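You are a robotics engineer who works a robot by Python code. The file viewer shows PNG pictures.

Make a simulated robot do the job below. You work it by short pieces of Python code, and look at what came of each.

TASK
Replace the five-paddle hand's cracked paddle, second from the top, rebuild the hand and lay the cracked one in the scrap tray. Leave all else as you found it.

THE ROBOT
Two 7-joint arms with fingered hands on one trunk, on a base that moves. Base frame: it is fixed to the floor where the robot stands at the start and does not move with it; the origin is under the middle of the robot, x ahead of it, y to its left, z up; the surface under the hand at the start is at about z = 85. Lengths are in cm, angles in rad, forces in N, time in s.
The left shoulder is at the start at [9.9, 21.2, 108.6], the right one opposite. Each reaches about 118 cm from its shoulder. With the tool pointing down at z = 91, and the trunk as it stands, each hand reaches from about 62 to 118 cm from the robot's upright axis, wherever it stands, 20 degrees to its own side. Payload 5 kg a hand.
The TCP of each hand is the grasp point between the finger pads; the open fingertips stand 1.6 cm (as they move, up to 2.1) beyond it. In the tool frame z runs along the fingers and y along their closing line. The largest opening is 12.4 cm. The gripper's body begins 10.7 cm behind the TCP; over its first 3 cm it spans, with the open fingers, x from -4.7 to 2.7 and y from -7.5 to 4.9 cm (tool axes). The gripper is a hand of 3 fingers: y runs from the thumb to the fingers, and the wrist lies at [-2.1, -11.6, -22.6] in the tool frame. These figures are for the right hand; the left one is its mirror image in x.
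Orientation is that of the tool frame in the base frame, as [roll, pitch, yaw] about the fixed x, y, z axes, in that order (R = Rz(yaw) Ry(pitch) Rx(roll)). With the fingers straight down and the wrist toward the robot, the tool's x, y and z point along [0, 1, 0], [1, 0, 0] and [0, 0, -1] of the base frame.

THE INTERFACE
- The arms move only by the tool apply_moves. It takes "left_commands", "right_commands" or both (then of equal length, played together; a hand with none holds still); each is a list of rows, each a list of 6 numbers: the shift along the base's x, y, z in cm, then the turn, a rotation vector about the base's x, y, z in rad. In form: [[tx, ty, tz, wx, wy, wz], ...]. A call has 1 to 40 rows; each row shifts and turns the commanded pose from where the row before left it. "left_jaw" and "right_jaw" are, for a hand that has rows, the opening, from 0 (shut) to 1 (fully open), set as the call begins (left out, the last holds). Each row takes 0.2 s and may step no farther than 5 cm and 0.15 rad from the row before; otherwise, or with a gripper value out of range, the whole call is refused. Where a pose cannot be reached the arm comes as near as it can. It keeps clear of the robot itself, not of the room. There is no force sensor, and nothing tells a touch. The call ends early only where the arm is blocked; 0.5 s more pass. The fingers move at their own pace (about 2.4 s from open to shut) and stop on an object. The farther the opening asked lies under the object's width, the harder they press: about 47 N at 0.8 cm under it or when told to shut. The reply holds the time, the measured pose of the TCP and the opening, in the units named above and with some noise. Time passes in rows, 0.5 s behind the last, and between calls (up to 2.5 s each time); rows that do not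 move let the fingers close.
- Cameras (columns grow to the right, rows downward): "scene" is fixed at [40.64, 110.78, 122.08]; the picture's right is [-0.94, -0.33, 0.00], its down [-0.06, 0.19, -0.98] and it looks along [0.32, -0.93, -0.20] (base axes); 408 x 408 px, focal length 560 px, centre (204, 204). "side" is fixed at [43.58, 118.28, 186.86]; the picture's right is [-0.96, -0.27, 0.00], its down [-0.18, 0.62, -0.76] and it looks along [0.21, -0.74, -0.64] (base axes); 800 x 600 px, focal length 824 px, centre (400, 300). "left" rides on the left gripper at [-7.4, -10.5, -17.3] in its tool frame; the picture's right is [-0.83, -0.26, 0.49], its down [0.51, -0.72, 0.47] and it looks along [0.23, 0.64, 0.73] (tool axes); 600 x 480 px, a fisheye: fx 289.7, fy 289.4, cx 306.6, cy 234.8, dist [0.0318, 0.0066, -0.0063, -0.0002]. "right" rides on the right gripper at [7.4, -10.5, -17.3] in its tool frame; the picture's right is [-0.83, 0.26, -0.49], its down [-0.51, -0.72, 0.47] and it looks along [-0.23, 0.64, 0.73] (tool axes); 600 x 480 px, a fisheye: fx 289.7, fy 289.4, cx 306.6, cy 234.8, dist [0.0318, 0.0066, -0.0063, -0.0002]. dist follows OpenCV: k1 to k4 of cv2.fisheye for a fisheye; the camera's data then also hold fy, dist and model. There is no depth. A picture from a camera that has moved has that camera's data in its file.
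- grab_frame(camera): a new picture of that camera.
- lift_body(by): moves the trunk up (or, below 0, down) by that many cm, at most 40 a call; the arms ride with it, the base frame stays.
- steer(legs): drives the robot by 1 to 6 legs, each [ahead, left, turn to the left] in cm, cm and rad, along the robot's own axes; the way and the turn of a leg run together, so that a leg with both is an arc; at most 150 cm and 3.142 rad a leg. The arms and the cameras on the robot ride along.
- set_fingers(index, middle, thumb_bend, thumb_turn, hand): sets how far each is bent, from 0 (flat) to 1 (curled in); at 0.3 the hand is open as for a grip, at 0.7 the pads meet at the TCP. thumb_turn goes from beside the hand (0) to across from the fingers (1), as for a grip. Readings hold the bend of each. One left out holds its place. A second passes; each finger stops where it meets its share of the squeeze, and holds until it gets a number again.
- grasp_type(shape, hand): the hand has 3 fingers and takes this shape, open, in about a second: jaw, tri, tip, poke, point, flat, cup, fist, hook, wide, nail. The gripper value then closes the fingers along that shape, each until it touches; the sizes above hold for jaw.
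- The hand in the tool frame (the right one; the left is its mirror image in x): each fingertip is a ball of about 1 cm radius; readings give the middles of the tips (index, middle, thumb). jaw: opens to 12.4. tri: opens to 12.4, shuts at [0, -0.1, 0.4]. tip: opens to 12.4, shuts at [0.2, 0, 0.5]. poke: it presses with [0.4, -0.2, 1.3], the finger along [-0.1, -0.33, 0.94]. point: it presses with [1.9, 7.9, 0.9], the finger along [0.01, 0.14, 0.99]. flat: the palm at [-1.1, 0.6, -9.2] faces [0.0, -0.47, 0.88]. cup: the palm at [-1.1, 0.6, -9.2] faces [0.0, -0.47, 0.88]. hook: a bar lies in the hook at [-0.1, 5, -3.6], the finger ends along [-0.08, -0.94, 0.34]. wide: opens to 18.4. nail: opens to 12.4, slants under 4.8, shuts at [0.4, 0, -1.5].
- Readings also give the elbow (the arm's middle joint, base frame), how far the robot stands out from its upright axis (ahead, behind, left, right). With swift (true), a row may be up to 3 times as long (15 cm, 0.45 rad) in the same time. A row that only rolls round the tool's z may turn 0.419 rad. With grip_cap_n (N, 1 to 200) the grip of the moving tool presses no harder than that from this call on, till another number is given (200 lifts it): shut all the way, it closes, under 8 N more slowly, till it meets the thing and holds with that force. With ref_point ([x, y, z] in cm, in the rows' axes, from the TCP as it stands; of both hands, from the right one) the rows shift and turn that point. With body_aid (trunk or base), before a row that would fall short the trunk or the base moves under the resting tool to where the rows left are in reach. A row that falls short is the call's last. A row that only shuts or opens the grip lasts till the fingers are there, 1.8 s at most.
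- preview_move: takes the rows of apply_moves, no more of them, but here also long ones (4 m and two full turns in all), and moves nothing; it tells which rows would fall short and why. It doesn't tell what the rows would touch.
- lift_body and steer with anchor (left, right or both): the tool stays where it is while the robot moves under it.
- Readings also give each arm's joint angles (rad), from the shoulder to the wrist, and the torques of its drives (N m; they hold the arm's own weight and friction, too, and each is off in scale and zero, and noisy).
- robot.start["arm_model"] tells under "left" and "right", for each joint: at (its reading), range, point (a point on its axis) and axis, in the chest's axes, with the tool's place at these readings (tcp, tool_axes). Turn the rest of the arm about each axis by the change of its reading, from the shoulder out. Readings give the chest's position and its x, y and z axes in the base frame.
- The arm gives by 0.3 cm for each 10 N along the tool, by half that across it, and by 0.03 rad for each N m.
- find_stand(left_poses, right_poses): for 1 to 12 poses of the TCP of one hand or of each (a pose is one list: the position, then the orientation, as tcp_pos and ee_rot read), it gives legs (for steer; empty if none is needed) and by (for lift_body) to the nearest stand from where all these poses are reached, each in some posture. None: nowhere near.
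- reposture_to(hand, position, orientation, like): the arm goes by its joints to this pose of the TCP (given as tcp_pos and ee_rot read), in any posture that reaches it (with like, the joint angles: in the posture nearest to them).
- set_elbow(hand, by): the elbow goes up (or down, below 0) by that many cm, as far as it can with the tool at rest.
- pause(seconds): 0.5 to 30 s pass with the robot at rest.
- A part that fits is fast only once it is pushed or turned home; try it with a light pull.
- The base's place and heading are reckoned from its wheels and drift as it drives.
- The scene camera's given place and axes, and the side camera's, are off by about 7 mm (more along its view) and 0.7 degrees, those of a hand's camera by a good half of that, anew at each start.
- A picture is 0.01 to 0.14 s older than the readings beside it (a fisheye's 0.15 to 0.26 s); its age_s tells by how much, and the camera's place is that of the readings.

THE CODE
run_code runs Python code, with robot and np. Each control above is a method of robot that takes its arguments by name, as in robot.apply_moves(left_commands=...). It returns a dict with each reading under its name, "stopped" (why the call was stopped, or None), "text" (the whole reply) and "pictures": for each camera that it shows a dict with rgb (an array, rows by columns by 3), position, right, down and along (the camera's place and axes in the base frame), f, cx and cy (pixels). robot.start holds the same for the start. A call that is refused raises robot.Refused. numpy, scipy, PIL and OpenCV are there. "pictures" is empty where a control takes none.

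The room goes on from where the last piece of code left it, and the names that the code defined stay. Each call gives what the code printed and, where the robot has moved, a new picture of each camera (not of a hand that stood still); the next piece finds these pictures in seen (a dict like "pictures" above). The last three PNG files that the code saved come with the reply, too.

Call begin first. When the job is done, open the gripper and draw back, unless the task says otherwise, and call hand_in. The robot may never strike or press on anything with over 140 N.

Request:
begin()

```text
The code runs in /workdir/runs/start0.
time: 0.0
left_tcp_pos: [48.43, 65.25, 117.34]
left_ee_rot: [3.141, 0.001, 1.571]
left_opening: 12.36
left_shape: jaw
left_bend: [0.3, 0.3, 0.3, 0.97]
left_fingertips: [[-1.01, 7.16, 0.38], [1.69, 7.16, 0.48], [-0.05, -7.2, 0.22]]
left_joint angles: [0.581, 1.403, 1.0, 1.824, 1.518, -1.888, 0.119]
left_joint torques: [10.84, 40.59, 16.39, -0.67, -0.03, 1.89, -0.06]
left_elbow: [11.62, 68.82, 103.68]
right_tcp_pos: [65.25, -2.36, 119.27]
right_ee_rot: [-3.141, -0.001, 1.571]
right_opening: 12.35
right_shape: jaw
right_bend: [0.3, 0.3, 0.3, 0.97]
right_fingertips: [[0.92, 7.15, 0.34], [-1.69, 7.12, 0.55], [0.03, -7.21, 0.17]]
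right_joint angles: [2.379, 0.513, -0.997, 1.958, 1.288, -2.011, 1.264]
right_joint torques: [36.68, -1.95, 13.98, -3.86, -0.86, 0.45, 0.3]
right_elbow: [52.06, -42.15, 118.03]
trunk travel left (down, up): [-27.5, 28.8]
robot x, y, heading: [-0.12, 0.1, -0.0]
stands out: [74.8, 29.7, 77.8, 51.0]
chest position: [8.35, 0.0, 109.84]
chest axes: [[0.8074, 0.0, -0.59], [0.0, 1.0, 0.0], [0.59, 0.0, 0.8074]]
at 0 s; pictures: scene, right, left, side
```

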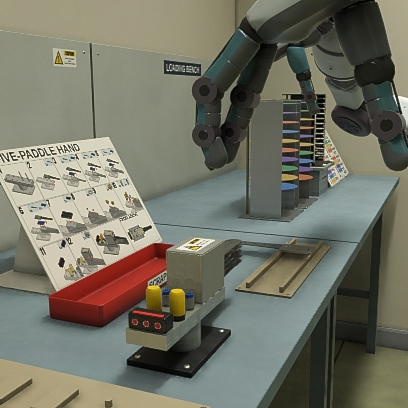

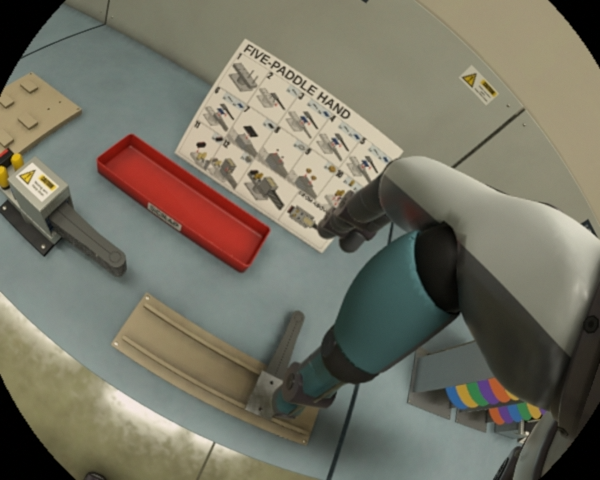

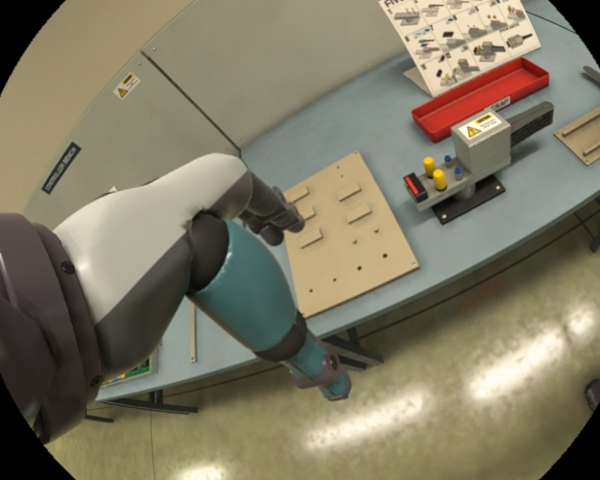

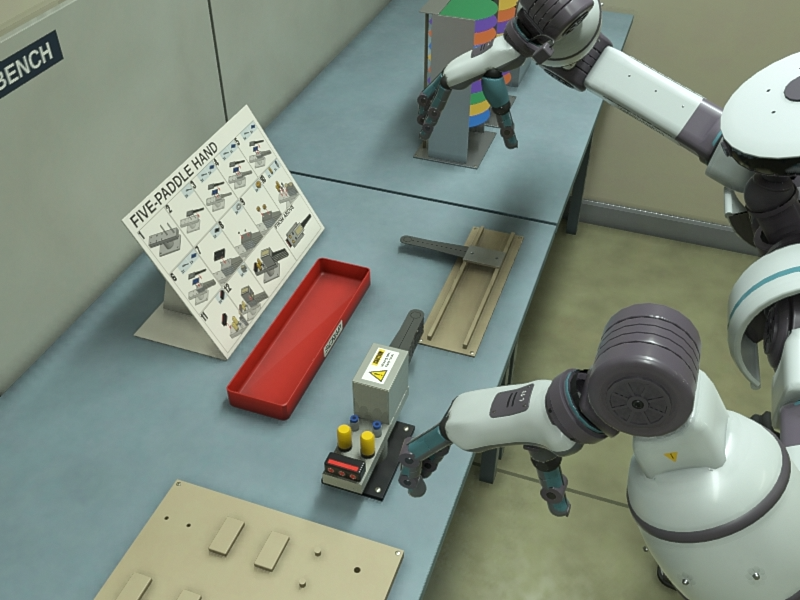

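```python
import numpy as np, cv2
from PIL import Image
S=robot.start
print(S.keys())
for k,v in S['pictures'].items():
    print(k,{a:(b if a!='rgb' else b.shape) for a,b in v.items()})
print(S['arm_model'])
def crop(img,box,sc,name):
    im=Image.fromarray(img).crop(box)
    im=im.resize((int(im.width*sc),int(im.height*sc)),Image.LANCZOS)
    im.save(name)
P=S['pictures']
crop(P['side']['rgb'],(110,90,340,370),4,'a.png')
crop(P['side']['rgb'],(300,210,540,510),4,'b.png')
crop(P['scene']['rgb'],(0,130,340,400),4,'c.png')
```

```text
dict_keys(['stopped', 'text', 'time', 'left_tcp_pos', 'left_ee_rot', 'left_opening', 'left_shape', 'left_bend', 'left_fingertips', 'left_joint angles', 'left_joint torques', 'left_elbow', 'right_tcp_pos', 'right_ee_rot', 'right_opening', 'right_shape', 'right_bend', 'right_fingertips', 'right_joint angles', 'right_joint torques', 'right_elbow', 'trunk travel left (down, up)', 'robot x, y, heading', 'stands out', 'chest position', 'chest axes', 'pictures', 'arm_model'])
scene {'position': array([ 40.64, 110.78, 122.08]), 'right': array([-0.9448, -0.3275,  0.    ]), 'down': array([-0.0647,  0.1866, -0.9803]), 'along': array([ 0.3211, -0.9262, -0.1975]), 'f': 560.5, 'cx': 204.0, 'cy': 204.0, 'age_s': 0.097, 'rgb': (408, 408, 3)}
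right {'position': array([ 54.88,   4.87, 136.73]), 'right': array([ 0.263 , -0.8293,  0.4932]), 'down': array([-0.7206, -0.5087, -0.4711]), 'along': array([ 0.6416, -0.2315, -0.7313]), 'f': 289.7, 'cx': 306.6, 'cy': 234.8, 'fy': 289.4, 'dist': array([ 0.0318,  0.0066, -0.0063, -0.0002]), 'model': 'fisheye', 'age_s': 0.198, 'rgb': (480, 600, 3)}
left {'position': array([ 38.1 ,  57.86, 134.48]), 'right': array([-0.2619, -0.8303, -0.4919]), 'down': array([-0.7218,  0.5069, -0.4714]), 'along': array([ 0.6408,  0.2316, -0.732 ]), 'f': 289.7, 'cx': 306.6, 'cy': 234.8, 'fy': 289.4, 'dist': array([ 0.0318,  0.0066, -0.0063, -0.0002]), 'model': 'fisheye', 'age_s': 0.221, 'rgb': (480, 600, 3)}
side {'position': array([ 43.58, 118.28, 186.86]), 'right': array([-0.9622, -0.2723,  0.    ]), 'down': array([-0.1755,  0.6203, -0.7645]), 'along': array([ 0.2082, -0.7356, -0.6446]), 'f': 824.2, 'cx': 400.0, 'cy': 300.0, 'age_s': 0.079, 'rgb': (600, 800, 3)}
{'left': {'at': [0.5805, 1.40377, 0.99972, 1.82457, 1.51774, -1.88862, 0.11833], 'range': [[-1.15192, 2.96706], [-0.40143, 2.56563], [-2.56563, 2.56563], [0.03491, 2.51327], [-2.86234, 2.86234], [-2.00713, 2.00713], [-3.00197, 3.00197]], 'point': [[2.0, 12.79, 0.0], [2.0, 21.17, 0.0], [3.31, 35.33, -2.0], [6.35, 68.85, -3.1], [6.3, 70.82, 11.35], [5.52, 67.45, 41.18], [10.79, 67.45, 39.59]], 'axis': [[0.0, -1.0, 0.0], [0.8362, 0.0, 0.5484], [-0.0912, -0.9861, 0.139], [0.9958, -0.0899, 0.0158], [0.0259, 0.1122, -0.9934], [-0.0345, -0.993, -0.113], [-0.9571, 0.0003, 0.2898]], 'slides': [False, False, False, False, False, False, False], 'tcp': [28.18, 65.31, 29.8], 'tool_axes': [[0.0003, 1.0, 0.0], [0.8074, -0.0003, 0.59], [0.59, -0.0002, -0.8074]]}, 'right': {'at': [2.37853, 0.51225, -0.99641, 1.95756, 1.28823, -2.00992, 1.26309], 'range':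 [[-1.15192, 2.96706], [-0.40143, 2.56563], [-2.56563, 2.56563], [0.03491, 2.51327], [-2.86234, 2.86234], [-2.00713, 2.00713], [-3.00197, 3.00197]], 'point': [[2.0, -12.8, 0.0], [2.0, -21.17, 0.0], [10.64, -28.21, 9.04], [30.43, -42.0, 32.55], [27.65, -30.45, 41.01], [17.82, -4.55, 52.59], [23.08, -4.55, 51.0]], 'axis': [[0.0, -1.0, 0.0], [0.7228, 0.0, -0.6911], [0.6023, -0.4902, 0.63], [-0.7908, -0.4736, 0.3876], [-0.3275, 0.8625, 0.3856], [0.276, -0.303, 0.9121], [0.9571, 0.0, -0.2897]], 'slides': [False, False, False, False, False, False, False], 'tcp': [40.47, -2.41, 41.22], 'tool_axes': [[0.0, 1.0, 0.0001], [0.8074, -0.0001, 0.5901], [0.5901, 0.0001, -0.8074]]}}
at 0 s; pictures: a.png, b.png, c.png
```

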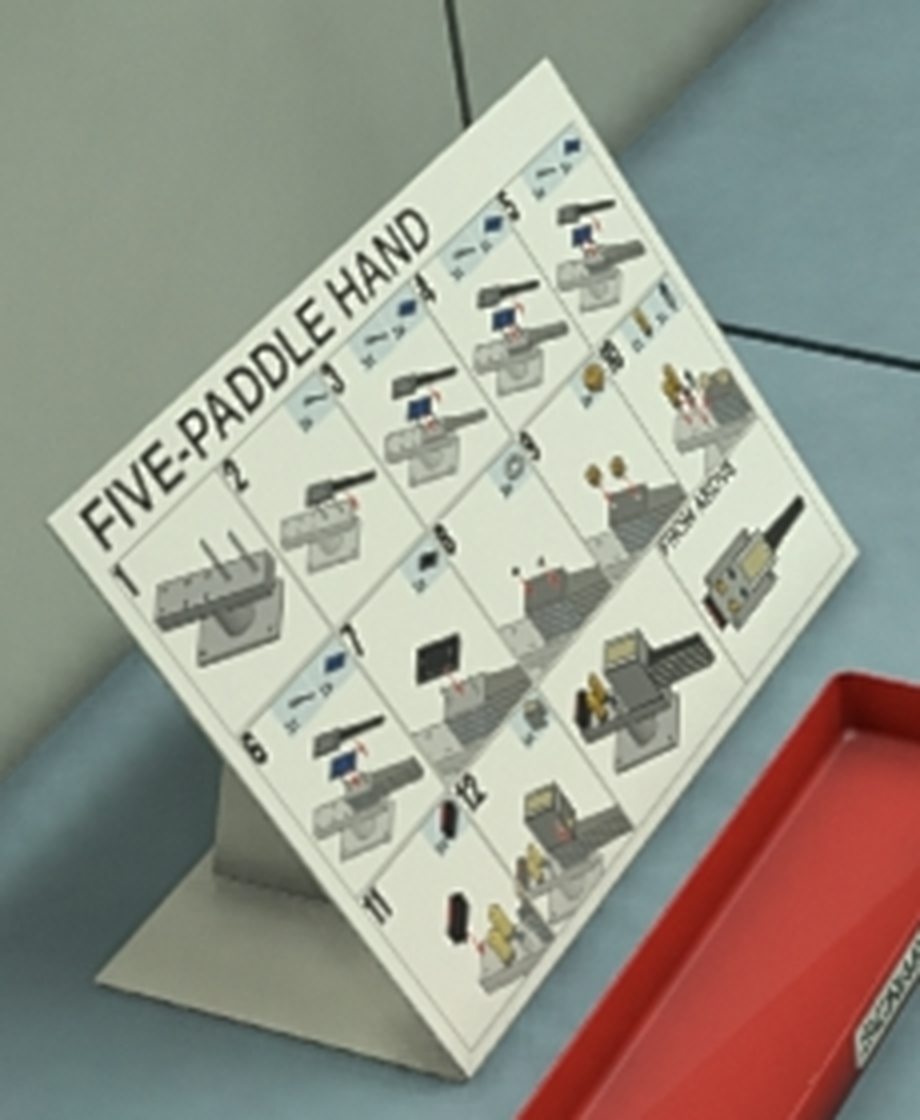

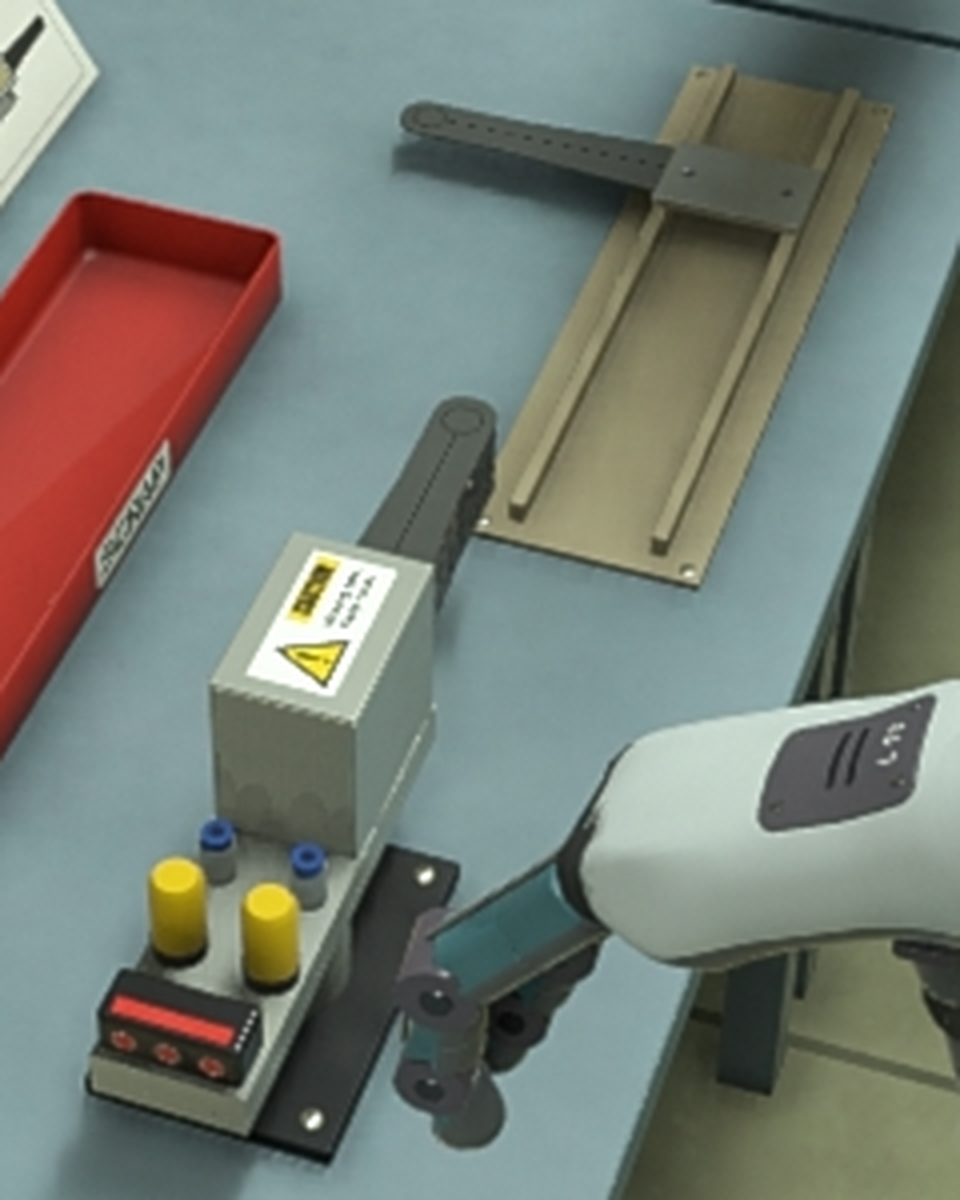

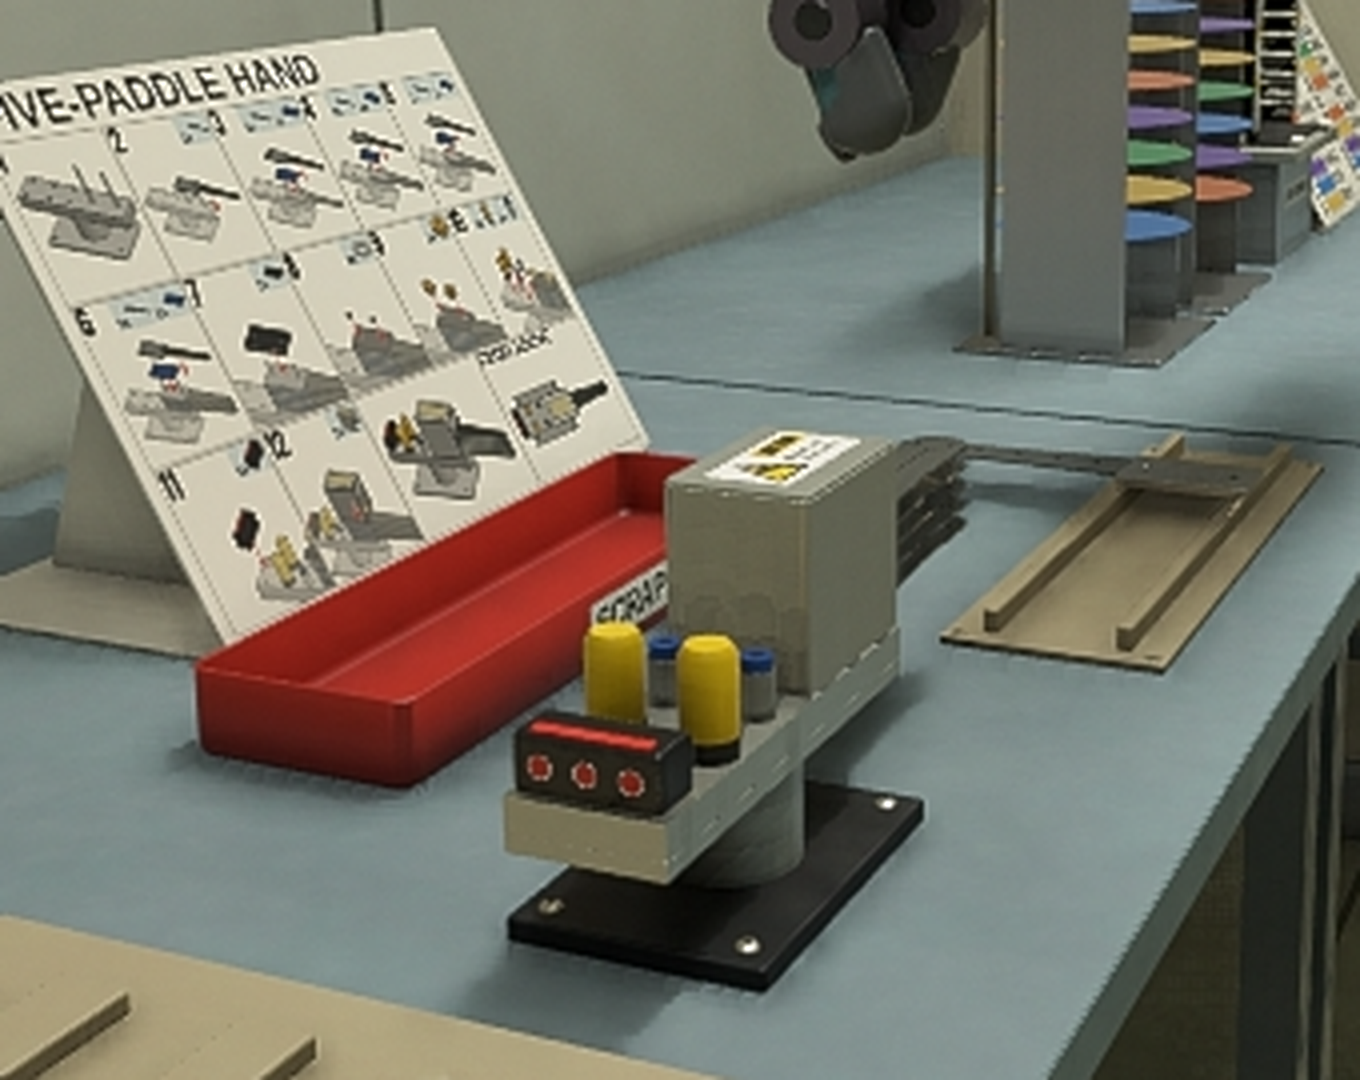

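```python
import time, datetime
src = r'''
import numpy as np, cv2
from PIL import Image, ImageDraw
from scipy.spatial.transform import Rotation as Rot
def camR(c): return np.array([c['right'],c['down'],c['along']],float)
def proj(c,P):
    P=np.asarray(P,float); sh=P.shape
    Q=(P.reshape(-1,3)-np.asarray(c['position']))@camR(c).T
    if c.get('model')=='fisheye':
        r=np.hypot(Q[:,0],Q[:,1]); th=np.arctan2(r,Q[:,2]); k=c['dist']
        td=th*(1+k[0]*th**2+k[1]*th**4+k[2]*th**6+k[3]*th**8)
        s=td/np.maximum(r,1e-9)
        u=c['f']*Q[:,0]*s+c['cx']; v=c['fy']*Q[:,1]*s+c['cy']
        bad=th>1.5; u[bad]=-1e4; v[bad]=-1e4
    else:
        u=c['f']*Q[:,0]/Q[:,2]+c['cx']; v=c['f']*Q[:,1]/Q[:,2]+c['cy']
    return np.stack([u,v],-1).reshape(sh[:-1]+(2,))
def ray(c,uv):
    u,v=uv
    if c.get('model')=='fisheye':
        x=(u-c['cx'])/c['f']; y=(v-c['cy'])/c['fy']; td=np.hypot(x,y); th=td; k=c['dist']
        for i in range(20):
            th=td/(1+k[0]*th**2+k[1]*th**4+k[2]*th**6+k[3]*th**8)
        d=np.array([x/max(td,1e-9)*np.sin(th),y/max(td,1e-9)*np.sin(th),np.cos(th)])
    else:
        d=np.array([(u-c['cx'])/c['f'],(v-c['cy'])/c['f'],1.]); d/=np.linalg.norm(d)
    d=camR(c).T@d
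    return d/np.linalg.norm(d)
def hit(c,uv,z):
    d=ray(c,uv); p=np.asarray(c['position']); return p+d*(z-p[2])/d[2]
def tri(obs):
    A=np.zeros((3,3)); b=np.zeros(3)
    for c,uv in obs:
        d=ray(c,uv); M=np.eye(3)-np.outer(d,d); A+=M; b+=M@np.asarray(c['position'])
    P=np.linalg.solve(A,b)
    return P,[np.round(proj(c,P)-uv,1) for c,uv in obs]
def planeview(c,O,U,V,w,h,s):
    a,b=np.meshgrid(np.arange(int(w*s))/s,np.arange(int(h*s))/s)
    P=np.asarray(O,float)+a[...,None]*np.asarray(U,float)+b[...,None]*np.asarray(V,float)
    uv=proj(c,P).astype(np.float32)
    return cv2.remap(c['rgb'],uv[...,0],uv[...,1],cv2.INTER_CUBIC)
def ortho(c,x0,x1,y0,y1,z,s=20,grid=5,name=None):
    # picture up = +x, picture left = +y
    im=planeview(c,[x1,y1,z],[0,-1,0],[-1,0,0],y1-y0,x1-x0,s)
    I=Image.fromarray(im); d=ImageDraw.Draw(I)
    if grid:
        for x in np.arange(np.ceil(x0/grid)*grid,x1,grid):
            d.text((2,(x1-x)*s-5),'%g'%x,fill=(255,255,0))
            for y in np.arange(np.ceil(y0/grid)*grid,y1+1e-6,grid):
                u,v=(y1-y)*s,(x1-x)*s
                d.line([u-3,v,u+3,v],fill=(0,255,255)); d.line([u,v-3,u,v+3],fill=(0,255,255))
        for y in np.arange(np.ceil(y0/grid)*grid,y1,grid):
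            d.text(((y1-y)*s-5,2),'%g'%y,fill=(255,255,0))
    if name: I.save(name)
    return I
def crop(img,box,sc,name=None,tick=10):
    if isinstance(img,dict): img=img['rgb']
    box=[int(round(b)) for b in box]
    im=Image.fromarray(img).crop(box)
    im=im.resize((int(im.width*sc),int(im.height*sc)),Image.BICUBIC)
    if tick:
        d=ImageDraw.Draw(im)
        for u in range(-(-box[0]//tick)*tick,box[2],tick):
            X=(u-box[0]+.5)*sc; d.line([X,0,X,6],fill=(255,255,0)); d.text((X+2,6),str(u),fill=(255,255,0))
        for v in range(-(-box[1]//tick)*tick,box[3],tick):
            Y=(v-box[1]+.5)*sc; d.line([0,Y,6,Y],fill=(255,255,0)); d.text((8,Y-5),str(v),fill=(255,255,0))
    if name: im.save(name)
    return im
def Rof(rpy): return Rot.from_euler('xyz',rpy).as_matrix()
def rpyof(R): return Rot.from_matrix(R).as_euler('xyz')
'''
open('h.py','w').write(src); exec(src)
np.set_printoptions(precision=3,suppress=True,linewidth=150)
ortho(P['side'],45,110,-30,90,85,10,5,'a.png')
ortho(P['left'],45,110,-30,90,85,10,5,'b.png')
ortho(P['right'],45,110,-30,90,85,10,5,'c.png')
```

```text
at 0 s; pictures: a.png, b.png, c.png
```

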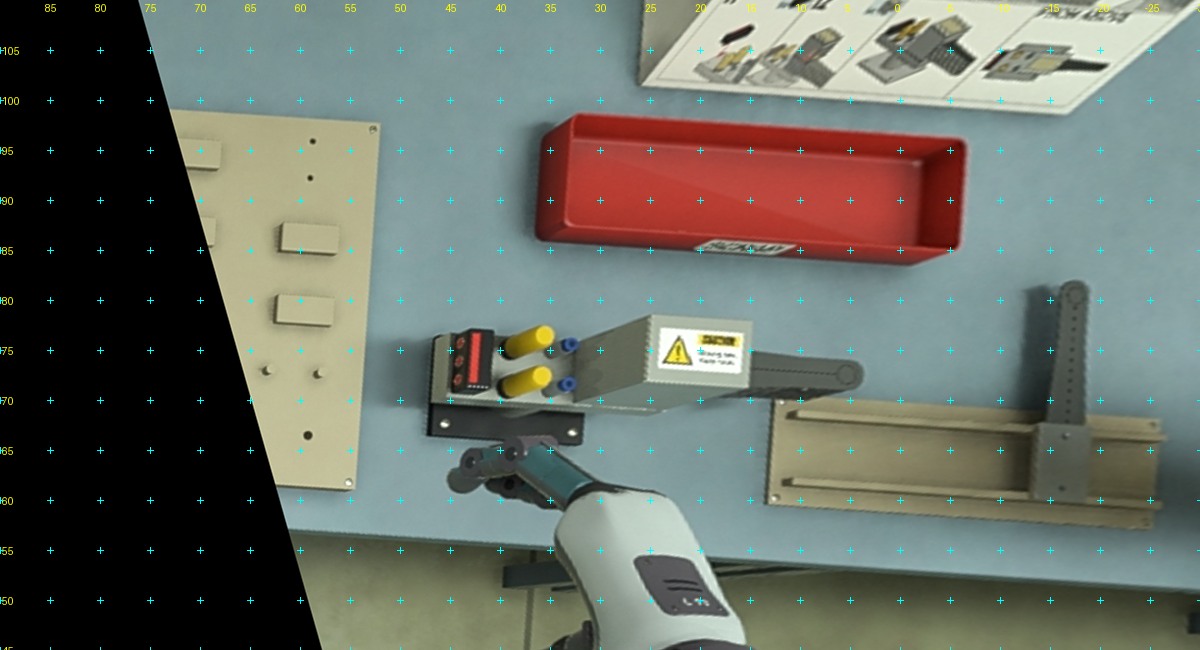

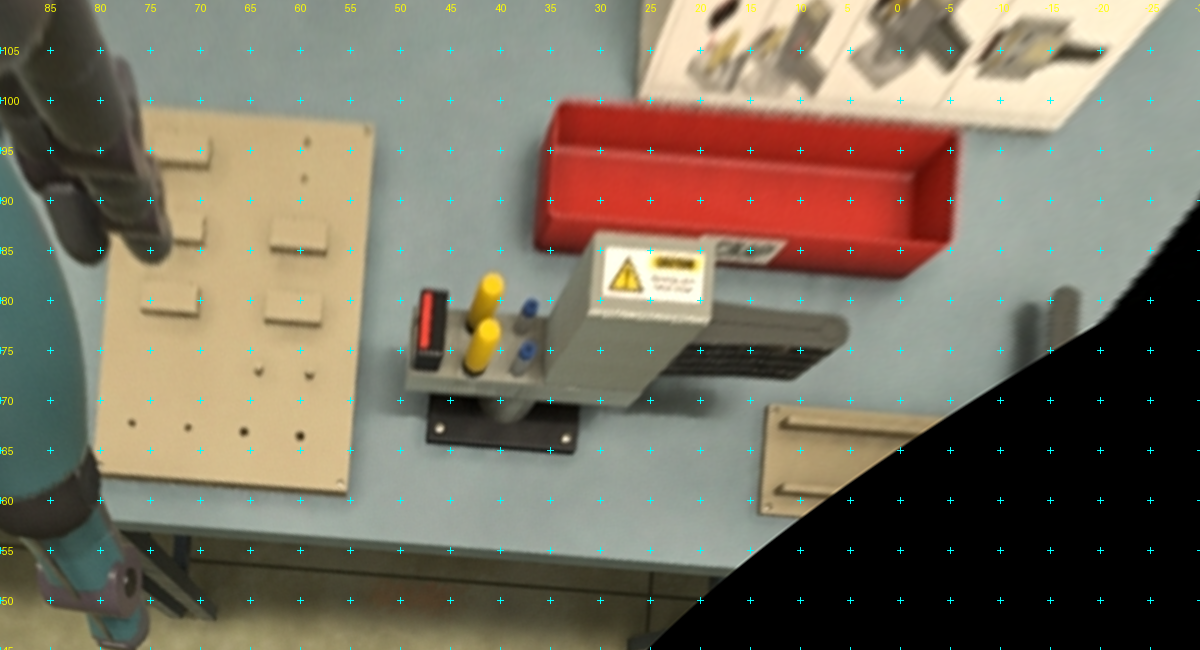

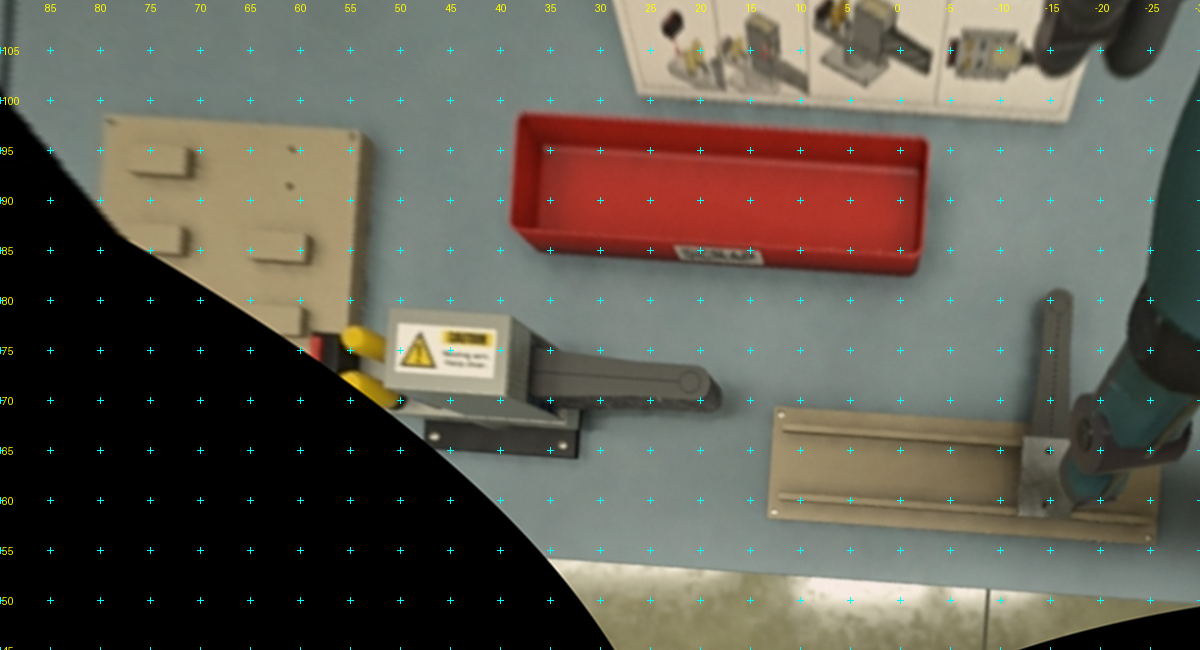

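```python
for nm,a,b in [('TL',(122,219),(246,39)),('BL',(227,359),(176,152)),('BR',(324,228),(323,252)),('TR',(246,104),(402,151))]:
    print(nm,tri([(P['side'],a),(P['right'],b)]))
print('cover',tri([(P['side'],(389,389)),(P['scene'],(201,254)),(P['left'],(466,143))]))
print('cover',tri([(P['side'],(352.5,381)),(P['scene'],(166.5,250)),(P['left'],(451,127))]))
src2=r'''
ST={'last':robot.start}
CMD={h:[np.array(robot.start[h+'_tcp_pos'],float),Rof(robot.start[h+'_ee_rot'])] for h in ('left','right')}
def note(r):
    ST['last']=r
    if r.get('stopped'): print('STOPPED:',r['stopped'])
    return r
def pose(h,r=None):
    r=r or ST['last']; return np.array(r[h+'_tcp_pos'],float),Rof(r[h+'_ee_rot'])
def sync(h):
    CMD[h]=list(pose(h))
def rows_to(h,p,R,step=3.,astep=0.12,n=None,frm=None):
    p0,R0=frm or CMD[h]
    d=np.asarray(p,float)-p0; w=Rot.from_matrix(R@R0.T).as_rotvec()
    n=n or max(1,int(np.ceil(max(np.linalg.norm(d)/step,np.linalg.norm(w)/astep)-1e-9)))
    return [list(np.r_[d/n,w/n])]*n
def show(h,r=None):
    r=r or ST['last']; p,R=pose(h,r)
    print(h,'t',r['time'],'pos',p,'rpy',r[h+'_ee_rot'],'open',r[h+'_opening'],'err',np.round(p-CMD[h][0],2),np.round(Rot.from_matrix(R@CMD[h][1].T).as_rotvec(),3))
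def move(h,p=None,R=None,jaw=None,step=3.,astep=0.12,n=None,hold=0,quiet=False,**kw):
    p=CMD[h][0].copy() if p is None else np.asarray(p,float); R=CMD[h][1] if R is None else R
    rows=rows_to(h,p,R,step,astep,n)+[[0]*6]*hold
    for i in range(0,len(rows),40):
        a={h+'_commands':[[float(x) for x in q] for q in rows[i:i+40]]}
        if jaw is not None: a[h+'_jaw']=float(jaw)
        r=note(robot.apply_moves(**a,**kw))
        if r.get('stopped'): break
    CMD[h]=[p,R]
    if not quiet or r.get('stopped'): show(h)
    if r.get('stopped'):
        print(r['text'][:600]); sync(h)
    return r
def rel(h,d,**kw): return move(h,CMD[h][0]+np.asarray(d,float),**kw)
def prev(h,p,R,**kw):
    r=robot.preview_move(**{h+'_commands':[[float(x) for x in q] for q in rows_to(h,p,R,4.9,0.149)]},**kw)
    return r['text']
def Rdown(yaw=0.,):
    # yaw 0: tool x=+Y, y=+X
    return Rot.from_euler('z',yaw).as_matrix()@np.array([[0,1,0],[1,0,0],[0,0,-1.]])
def Rv(v): return Rot.from_rotvec(v).as_matrix()
def grab(c):
    r=robot.grab_frame(camera=c); return r['pictures'][c]
'''
open('h2.py','w').write(src2); exec(src2)
for h in ('left','right'):
    p,R=pose(h); c=P[h]
    print(h,R.T@(c['position']-p),(R.T@camR(c).T).T)
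r=robot.grab_frame(camera='right'); print(r.keys(), r['text'])
```

```text
TL (array([116.296,  25.082, 111.441]), [array([0.2, 0.6]), array([ 0.4, -0.3])])
BL (array([101.323,  26.001,  84.923]), [array([0.7, 0.8]), array([ 0.5, -0.6])])
BR (array([ 98.892, -17.274,  84.373]), [array([0.2, 0.2]), array([ 0.2, -0.2])])
TR (array([113.763, -17.645, 111.24 ]), [array([0. , 0.1]), array([ 0.1, -0.1])])
cover (array([67.094, 38.809, 99.748]), [array([4.2, 1.9]), array([-7. , -2.4]), array([2.5, 1. ])])
cover (array([72.679, 38.063, 99.313]), [array([5.7, 0.8]), array([-6.6, -0.4]), array([ 0.9, -0.5])])
left [ -7.405 -10.321 -17.139] [[-0.83  -0.262  0.493]
 [ 0.508 -0.722  0.47 ]
 [ 0.232  0.64   0.732]]
right [  7.25  -10.379 -17.447] [[-0.829  0.263 -0.494]
 [-0.509 -0.72   0.471]
 [-0.232  0.642  0.731]]
dict_keys(['stopped', 'text', 'taken', 'pictures']) taken
at 0 s; pictures: none, as the robot has not moved
```

```python
for i in range(4):
    c=grab('right'); print(c['position'],c['right'],c['along'],c['age_s'])
for i in range(4):
    r=note(robot.pause(seconds=0.5)); print(r['time'],r['right_tcp_pos'],r['right_ee_rot'],r['right_joint angles'],r['chest position'],r['robot x, y, heading'])
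    c=grab('right'); print('   ',c['position'],c['right'],c['along'],c['age_s'])
CAMT={'right':(np.array([7.4,-10.5,-17.3]),None),'left':(np.array([-7.4,-10.5,-17.3]),None)}
def orth(M):
    u,s,v=np.linalg.svd(M); return u@v
CAMR={'right':orth(np.array([[-0.83,0.262,-0.493],[-0.508,-0.721,0.471],[-0.232,0.641,0.732]])),'left':orth(np.array([[-0.83,-0.262,0.493],[0.508,-0.721,0.471],[0.232,0.641,0.732]]))}
def campose(h,p,R):
    c=dict(P[h]); c['position']=p+R@CAMT[h][0]; M=CAMR[h]@R.T; c['right'],c['down'],c['along']=M; return c
# sheet
TL=np.array([116.3,25.1,111.4]);BL=np.array([101.3,26,85]);BR=np.array([98.9,-17,85]);TR=np.array([113.8,-17.6,111.3])
U=(BR-BL)/np.linalg.norm(BR-BL); V=(BL-TL)/np.linalg.norm(BL-TL); N=np.cross(V,U); print(N)
```

```text
[ 54.88   4.87 136.73] [ 0.263 -0.829  0.493] [ 0.642 -0.232 -0.731] 0.198
[ 54.88   4.87 136.73] [ 0.263 -0.829  0.493] [ 0.642 -0.232 -0.731] 0.198
[ 54.88   4.87 136.73] [ 0.263 -0.829  0.493] [ 0.642 -0.232 -0.731] 0.198
[ 54.88   4.87 136.73] [ 0.263 -0.829  0.493] [ 0.642 -0.232 -0.731] 0.198
0.5 [65.25, -2.36, 119.26] [-3.141, -0.001, 1.571] [2.379, 0.511, -0.997, 1.958, 1.288, -2.011, 1.264] [8.35, 0.0, 109.84] [-0.12, 0.1, -0.0]
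    [ 54.89   4.88 136.72] [ 0.263 -0.829  0.493] [ 0.641 -0.232 -0.731] 0.208
1.0 [65.25, -2.36, 119.26] [-3.141, -0.001, 1.571] [2.379, 0.513, -0.997, 1.958, 1.288, -2.011, 1.264] [8.35, 0.0, 109.84] [-0.12, 0.1, -0.0]
    [ 54.88   4.88 136.73] [ 0.263 -0.829  0.493] [ 0.642 -0.232 -0.731] 0.185
1.5 [65.25, -2.36, 119.27] [-3.141, -0.001, 1.571] [2.379, 0.513, -0.997, 1.958, 1.288, -2.011, 1.264] [8.35, 0.0, 109.84] [-0.12, 0.1, -0.0]
    [ 54.88   4.87 136.73] [ 0.263 -0.829  0.493] [ 0.642 -0.232 -0.731] 0.194
2.0 [65.25, -2.36, 119.26] [-3.141, -0.001, 1.571] [2.379, 0.513, -0.997, 1.958, 1.288, -2.011, 1.264] [8.35, 0.0, 109.84] [-0.12, 0.1, -0.0]
    [ 54.89   4.87 136.73] [ 0.263 -0.829  0.493] [ 0.641 -0.232 -0.731] 0.204
[-0.868  0.048  0.495]
at 2 s; pictures: scene, side
```

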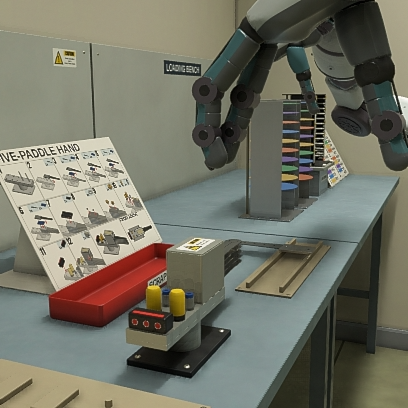

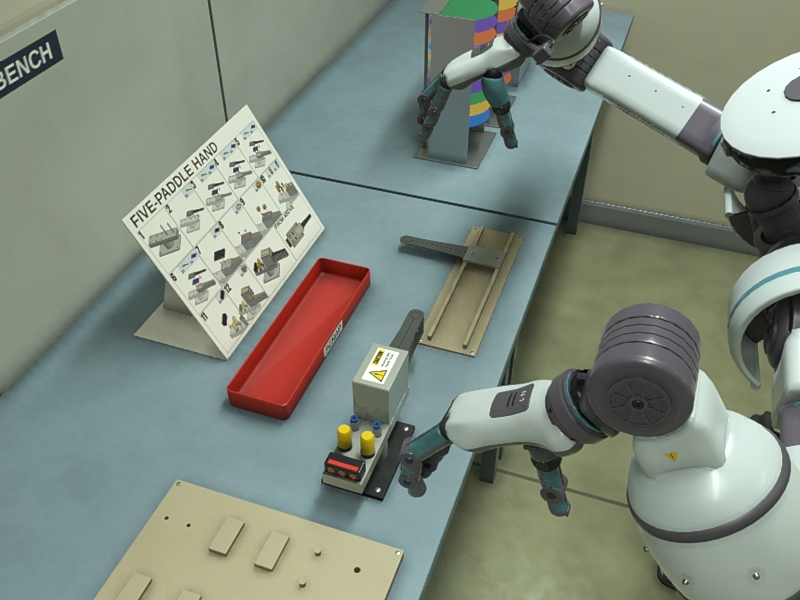

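```python
R1=Rv([0,-0.75,0])@Rdown(0)
print(R1)
p1=np.array([98,2,107.])
c=campose('right',p1,R1); print(c['position'],proj(c,[TL,TR,BL,BR]))
tips=np.array([[0.9,9.1,1.5],[0,-8.3,1.5]]); print((p1+tips@R1.T-BL)@N)
print(prev('right',p1,R1))
```

```text
[[ 0.     0.732  0.682]
 [ 1.     0.     0.   ]
 [ 0.     0.682 -0.732]]
[ 78.525   9.4   112.501] [[160.318 120.881]
 [419.252 284.907]
 [ 17.569 324.104]
 [338.699 484.463]]
[ 8.488 13.625]
every row is in reach
right fingertips at the last pose, as now bent (base frame): [[103.5, 2.8, 111.5], [103.5, 0.3, 111.4], [92.9, 1.9, 101.9]]
at 2 s; pictures: scene, side
```

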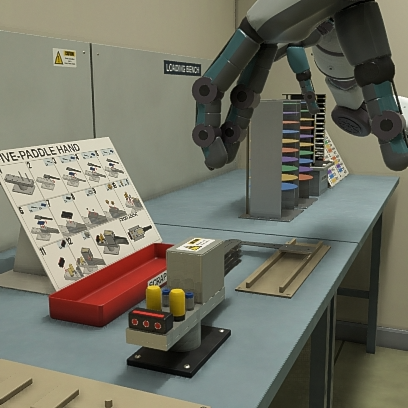

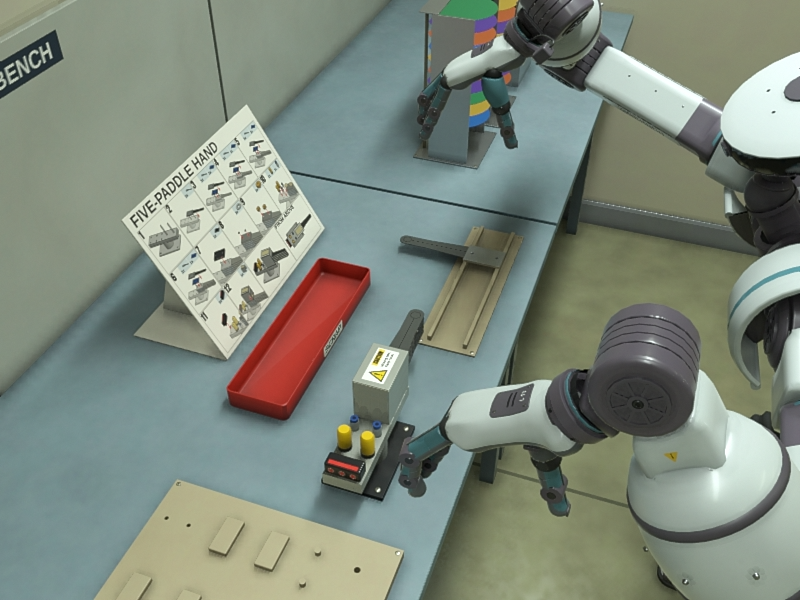

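```python
R1=Rv([0,-0.55,0])@Rdown(0)
r=move('right',[100,-2,105],R1)
robot.pause(seconds=0.5)
c=grab('right'); c1=c
Image.fromarray(planeview(c,TL-U*1-V*1,U,V,45,33,30)).save('a.png')
```

```text
right t 5.2 pos [ 99.97  -2.04 104.96] rpy [2.595, 0.001, 1.567] open 12.38 err [-0.03 -0.04 -0.04] [-0.001  0.003 -0.004]
at 6 s; pictures: scene, right, side, a.png
```

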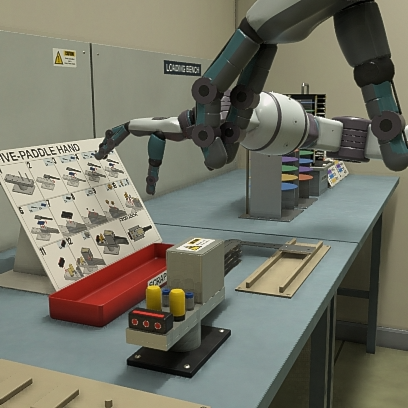

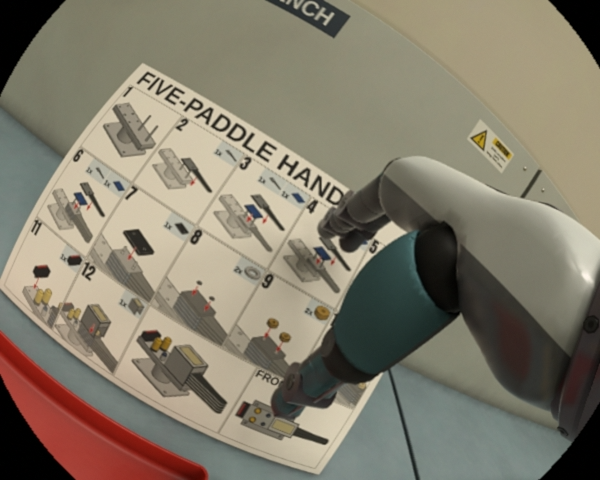

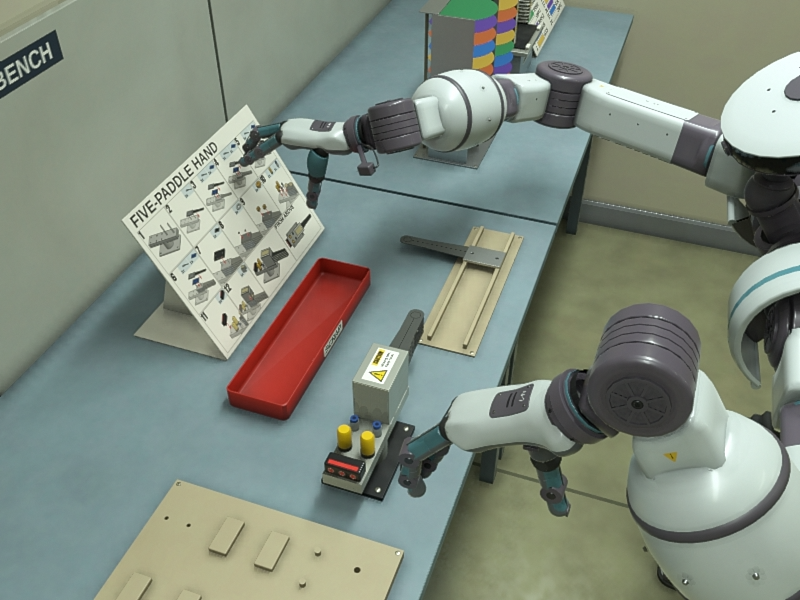

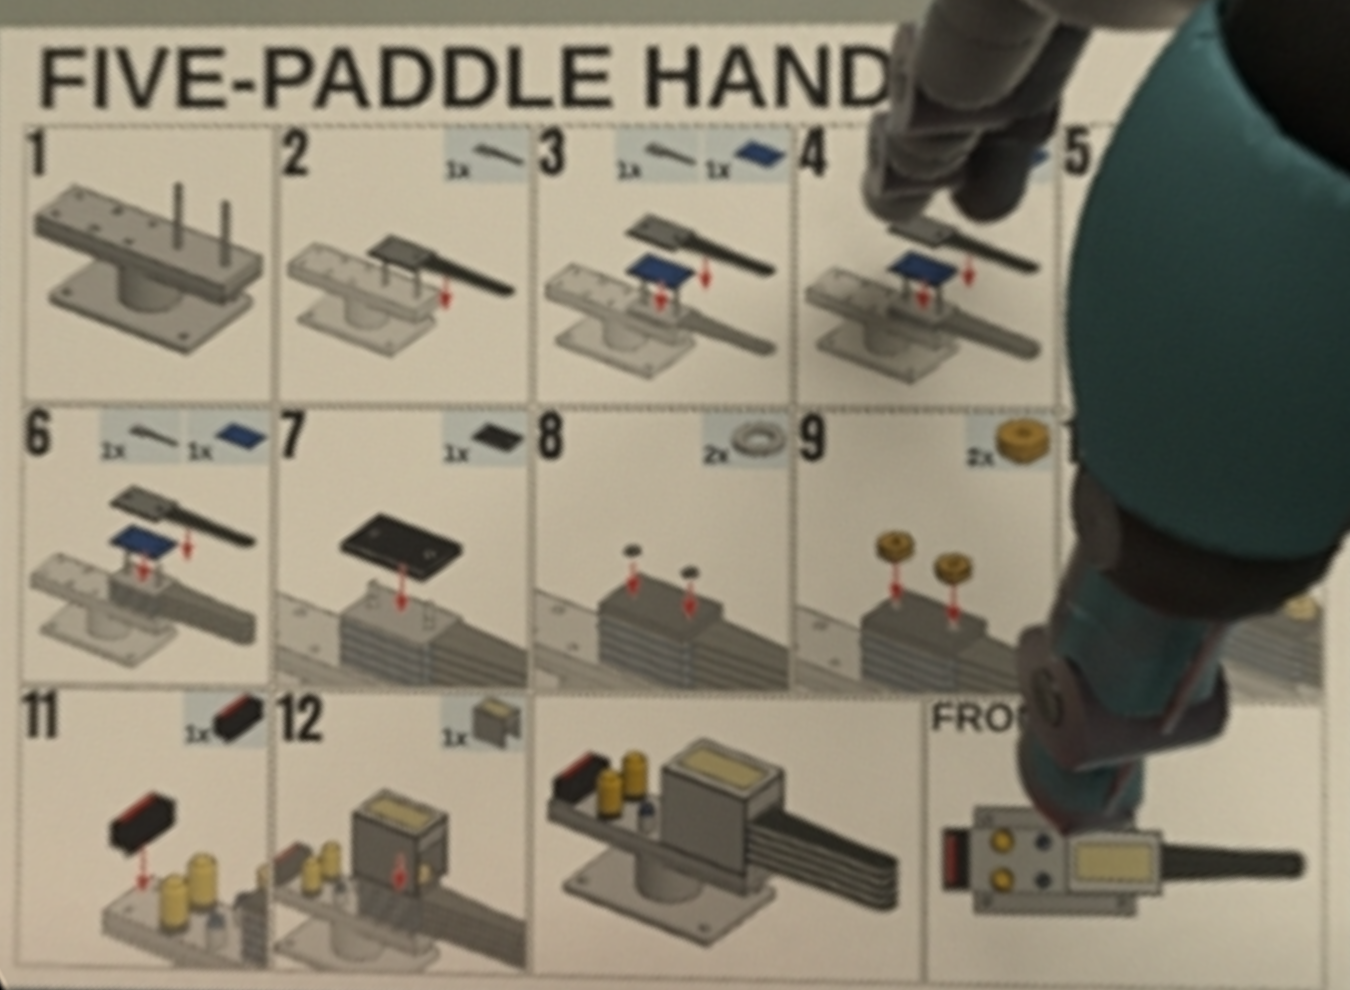

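```python
r=note(robot.pause(seconds=0.5)); c=grab('right')
p,R=pose('right'); print(R.T@(c['position']-p),(R.T@camR(c).T).T)
print(r['text'])
VIEWS=[]
def snap(h,tag='',wait=0.5):
    r=note(robot.pause(seconds=wait)); c=grab(h); p,R=pose(h)
    c=dict(c); c['tp']=p; c['tR']=R; c['h']=h; c['tag']=tag; c['q']=r[h+'_joint angles']; c['tips']=np.array(r[h+'_fingertips']); c['robot']=r['robot x, y, heading']
    VIEWS.append(c); return c
c=snap('right','sheet')
r=move('right',[85,-2,112],Rdown(0))
c=snap('right','over'); p,R=pose('right'); print(R.T@(c['position']-p),(R.T@camR(c).T).T)
```

```text
[  7.402 -10.423 -17.478] [[-0.832  0.263 -0.489]
 [-0.506 -0.722  0.472]
 [-0.23   0.639  0.734]]
time: 6.2
left_tcp_pos: [48.43, 65.25, 117.33]
left_ee_rot: [3.141, 0.001, 1.571]
left_opening: 12.36
left_shape: jaw
left_bend: [0.3, 0.3, 0.3, 0.97]
left_fingertips: [[-1.01, 7.16, 0.38], [1.69, 7.16, 0.48], [-0.05, -7.2, 0.22]]
left_joint angles: [0.579, 1.401, 0.998, 1.826, 1.517, -1.888, 0.119]
left_joint torques: [10.88, 40.42, 16.18, -0.58, 0.01, 1.93, 0.02]
left_elbow: [11.62, 68.82, 103.68]
right_tcp_pos: [100.02, -2.01, 104.92]
right_ee_rot: [2.593, 0.001, 1.567]
right_opening: 12.38
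right_shape: jaw
right_bend: [0.3, 0.3, 0.3, 0.97]
right_fingertips: [[0.92, 7.15, 0.34], [-1.56, 7.23, 0.51], [0.03, -7.21, 0.17]]
right_joint angles: [2.218, 0.482, -1.396, 1.536, 0.511, -1.18, 1.189]
right_joint torques: [46.73, -0.98, 18.36, 0.11, -1.11, 0.74, 0.35]
right_elbow: [54.17, -40.05, 110.44]
trunk travel left (down, up): [-27.5, 28.8]
robot x, y, heading: [-0.12, 0.1, -0.0]
stands out: [107.6, 29.7, 77.8, 48.7]
chest position: [8.27, -0.07, 109.95]
chest axes: [[0.808, 0.0, -0.5892], [0.0, 1.0, 0.0], [0.5892, 0.0, 0.808]]
right t 8.4 pos [ 85.    -2.03 111.83] rpy [3.141, -0.002, 1.569] open 12.39 err [ 0.   -0.03 -0.17] [ 0.002 -0.001 -0.002]
[  7.286 -10.343 -17.412] [[-0.83   0.261 -0.493]
 [-0.507 -0.722  0.471]
 [-0.233  0.64   0.732]]
at 9 s; pictures: scene, right, side
```

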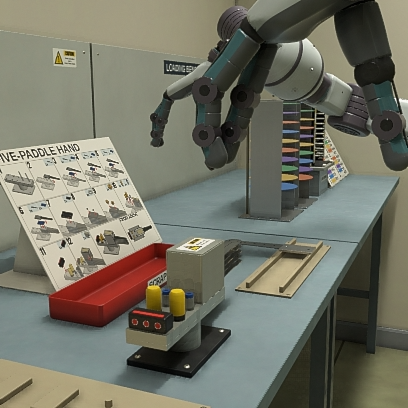

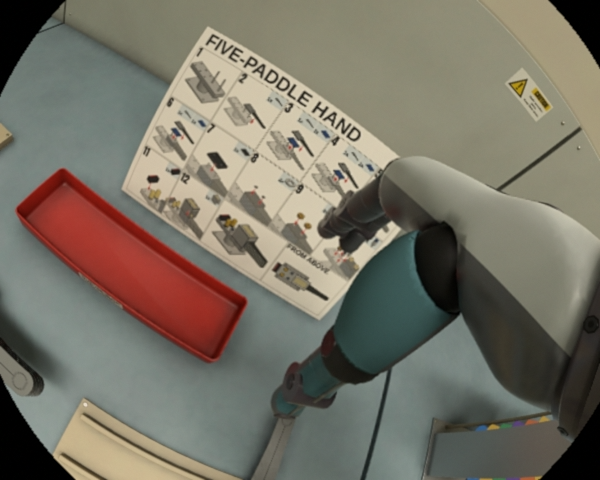

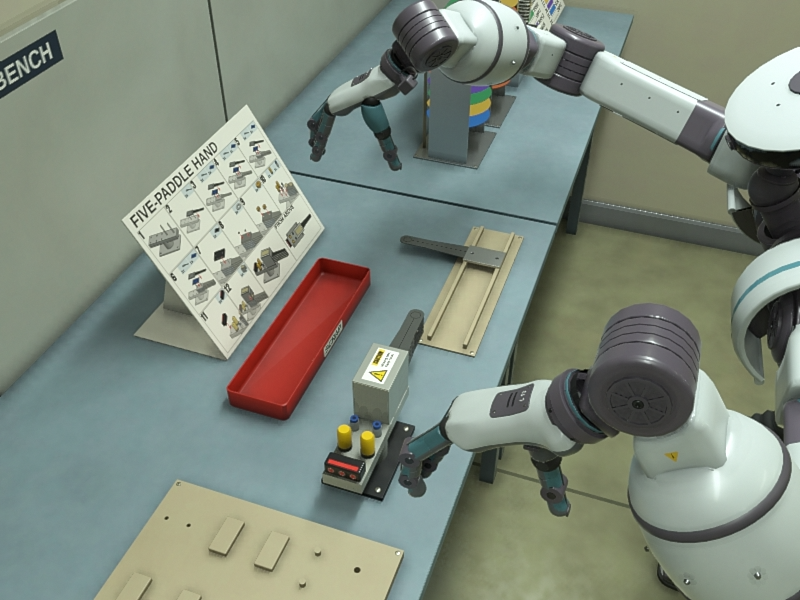

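```python
src3=r'''
AM=robot.start['arm_model']
def fk(h,q,r=None,full=False):
    r=r or ST['last']; m=AM[h]
    R=np.eye(3); t=np.zeros(3); pts=[]; axs=[]
    for i in range(7):
        a=np.array(m['axis'][i]); a/=np.linalg.norm(a); pt=np.array(m['point'][i])
        pts.append(R@pt+t); axs.append(R@a)
        Ri=Rv(a*(q[i]-m['at'][i])); ti=pt-Ri@pt
        t=R@ti+t; R=R@Ri
    C=np.array(r['chest axes']).T; cp=np.array(r['chest position'])
    p=C@(R@np.array(m['tcp'])+t)+cp; Rt=C@R@np.array(m['tool_axes']).T
    if full: return p,Rt,np.array([C@x+cp for x in pts]),np.array([C@x for x in axs])
    return p,Rt
def jac(h,q,r=None):
    p,Rt,pts,axs=fk(h,q,r,True)
    return np.array([np.r_[np.cross(a,p-x),a] for x,a in zip(pts,axs)]).T
'''
open('h3.py','w').write(src3); exec(src3)
r=ST['last']
print(fk('right',r['right_joint angles']),pose('right'))
for p,y in [([70,33,112],0),([70,33,112],0.6),([70,33,112],1.2),([70,33,112],-0.5),([70,33,100],0),([62,-15,100],1.57)]:
    print(p,y,prev('right',p,Rdown(y)).split('\n')[0])
for p,y in [([70,33,112],0),([70,33,112],0.6),([70,33,112],-1.2),([70,33,112],-0.5),([70,33,100],0),([72,60,90],0)]:
    print('L',p,y,prev('left',p,Rdown(y)).split('\n')[0])
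```

```text
(array([ 84.89 ,  -1.9  , 112.058]), array([[ 0.   ,  1.   ,  0.001],
       [ 1.   , -0.   ,  0.002],
       [ 0.002,  0.001, -1.   ]])) (array([ 84.99,  -1.95, 112.07]), array([[ 0.002,  1.   ,  0.001],
       [ 1.   , -0.002,  0.002],
       [ 0.002,  0.001, -1.   ]]))
[70, 33, 112] 0 every row is in reach
[70, 33, 112] 0.6 every row is in reach
[70, 33, 112] 1.2 every row is in reach
[70, 33, 112] -0.5 every row is in reach
[70, 33, 100] 0 every row is in reach
[62, -15, 100] 1.57 every row is in reach
L [70, 33, 112] 0 every row is in reach
L [70, 33, 112] 0.6 every row is in reach
L [70, 33, 112] -1.2 every row is in reach
L [70, 33, 112] -0.5 every row is in reach
L [70, 33, 100] 0 every row is in reach
L [72, 60, 90] 0 every row is in reach
at 9 s; pictures: scene, side
```

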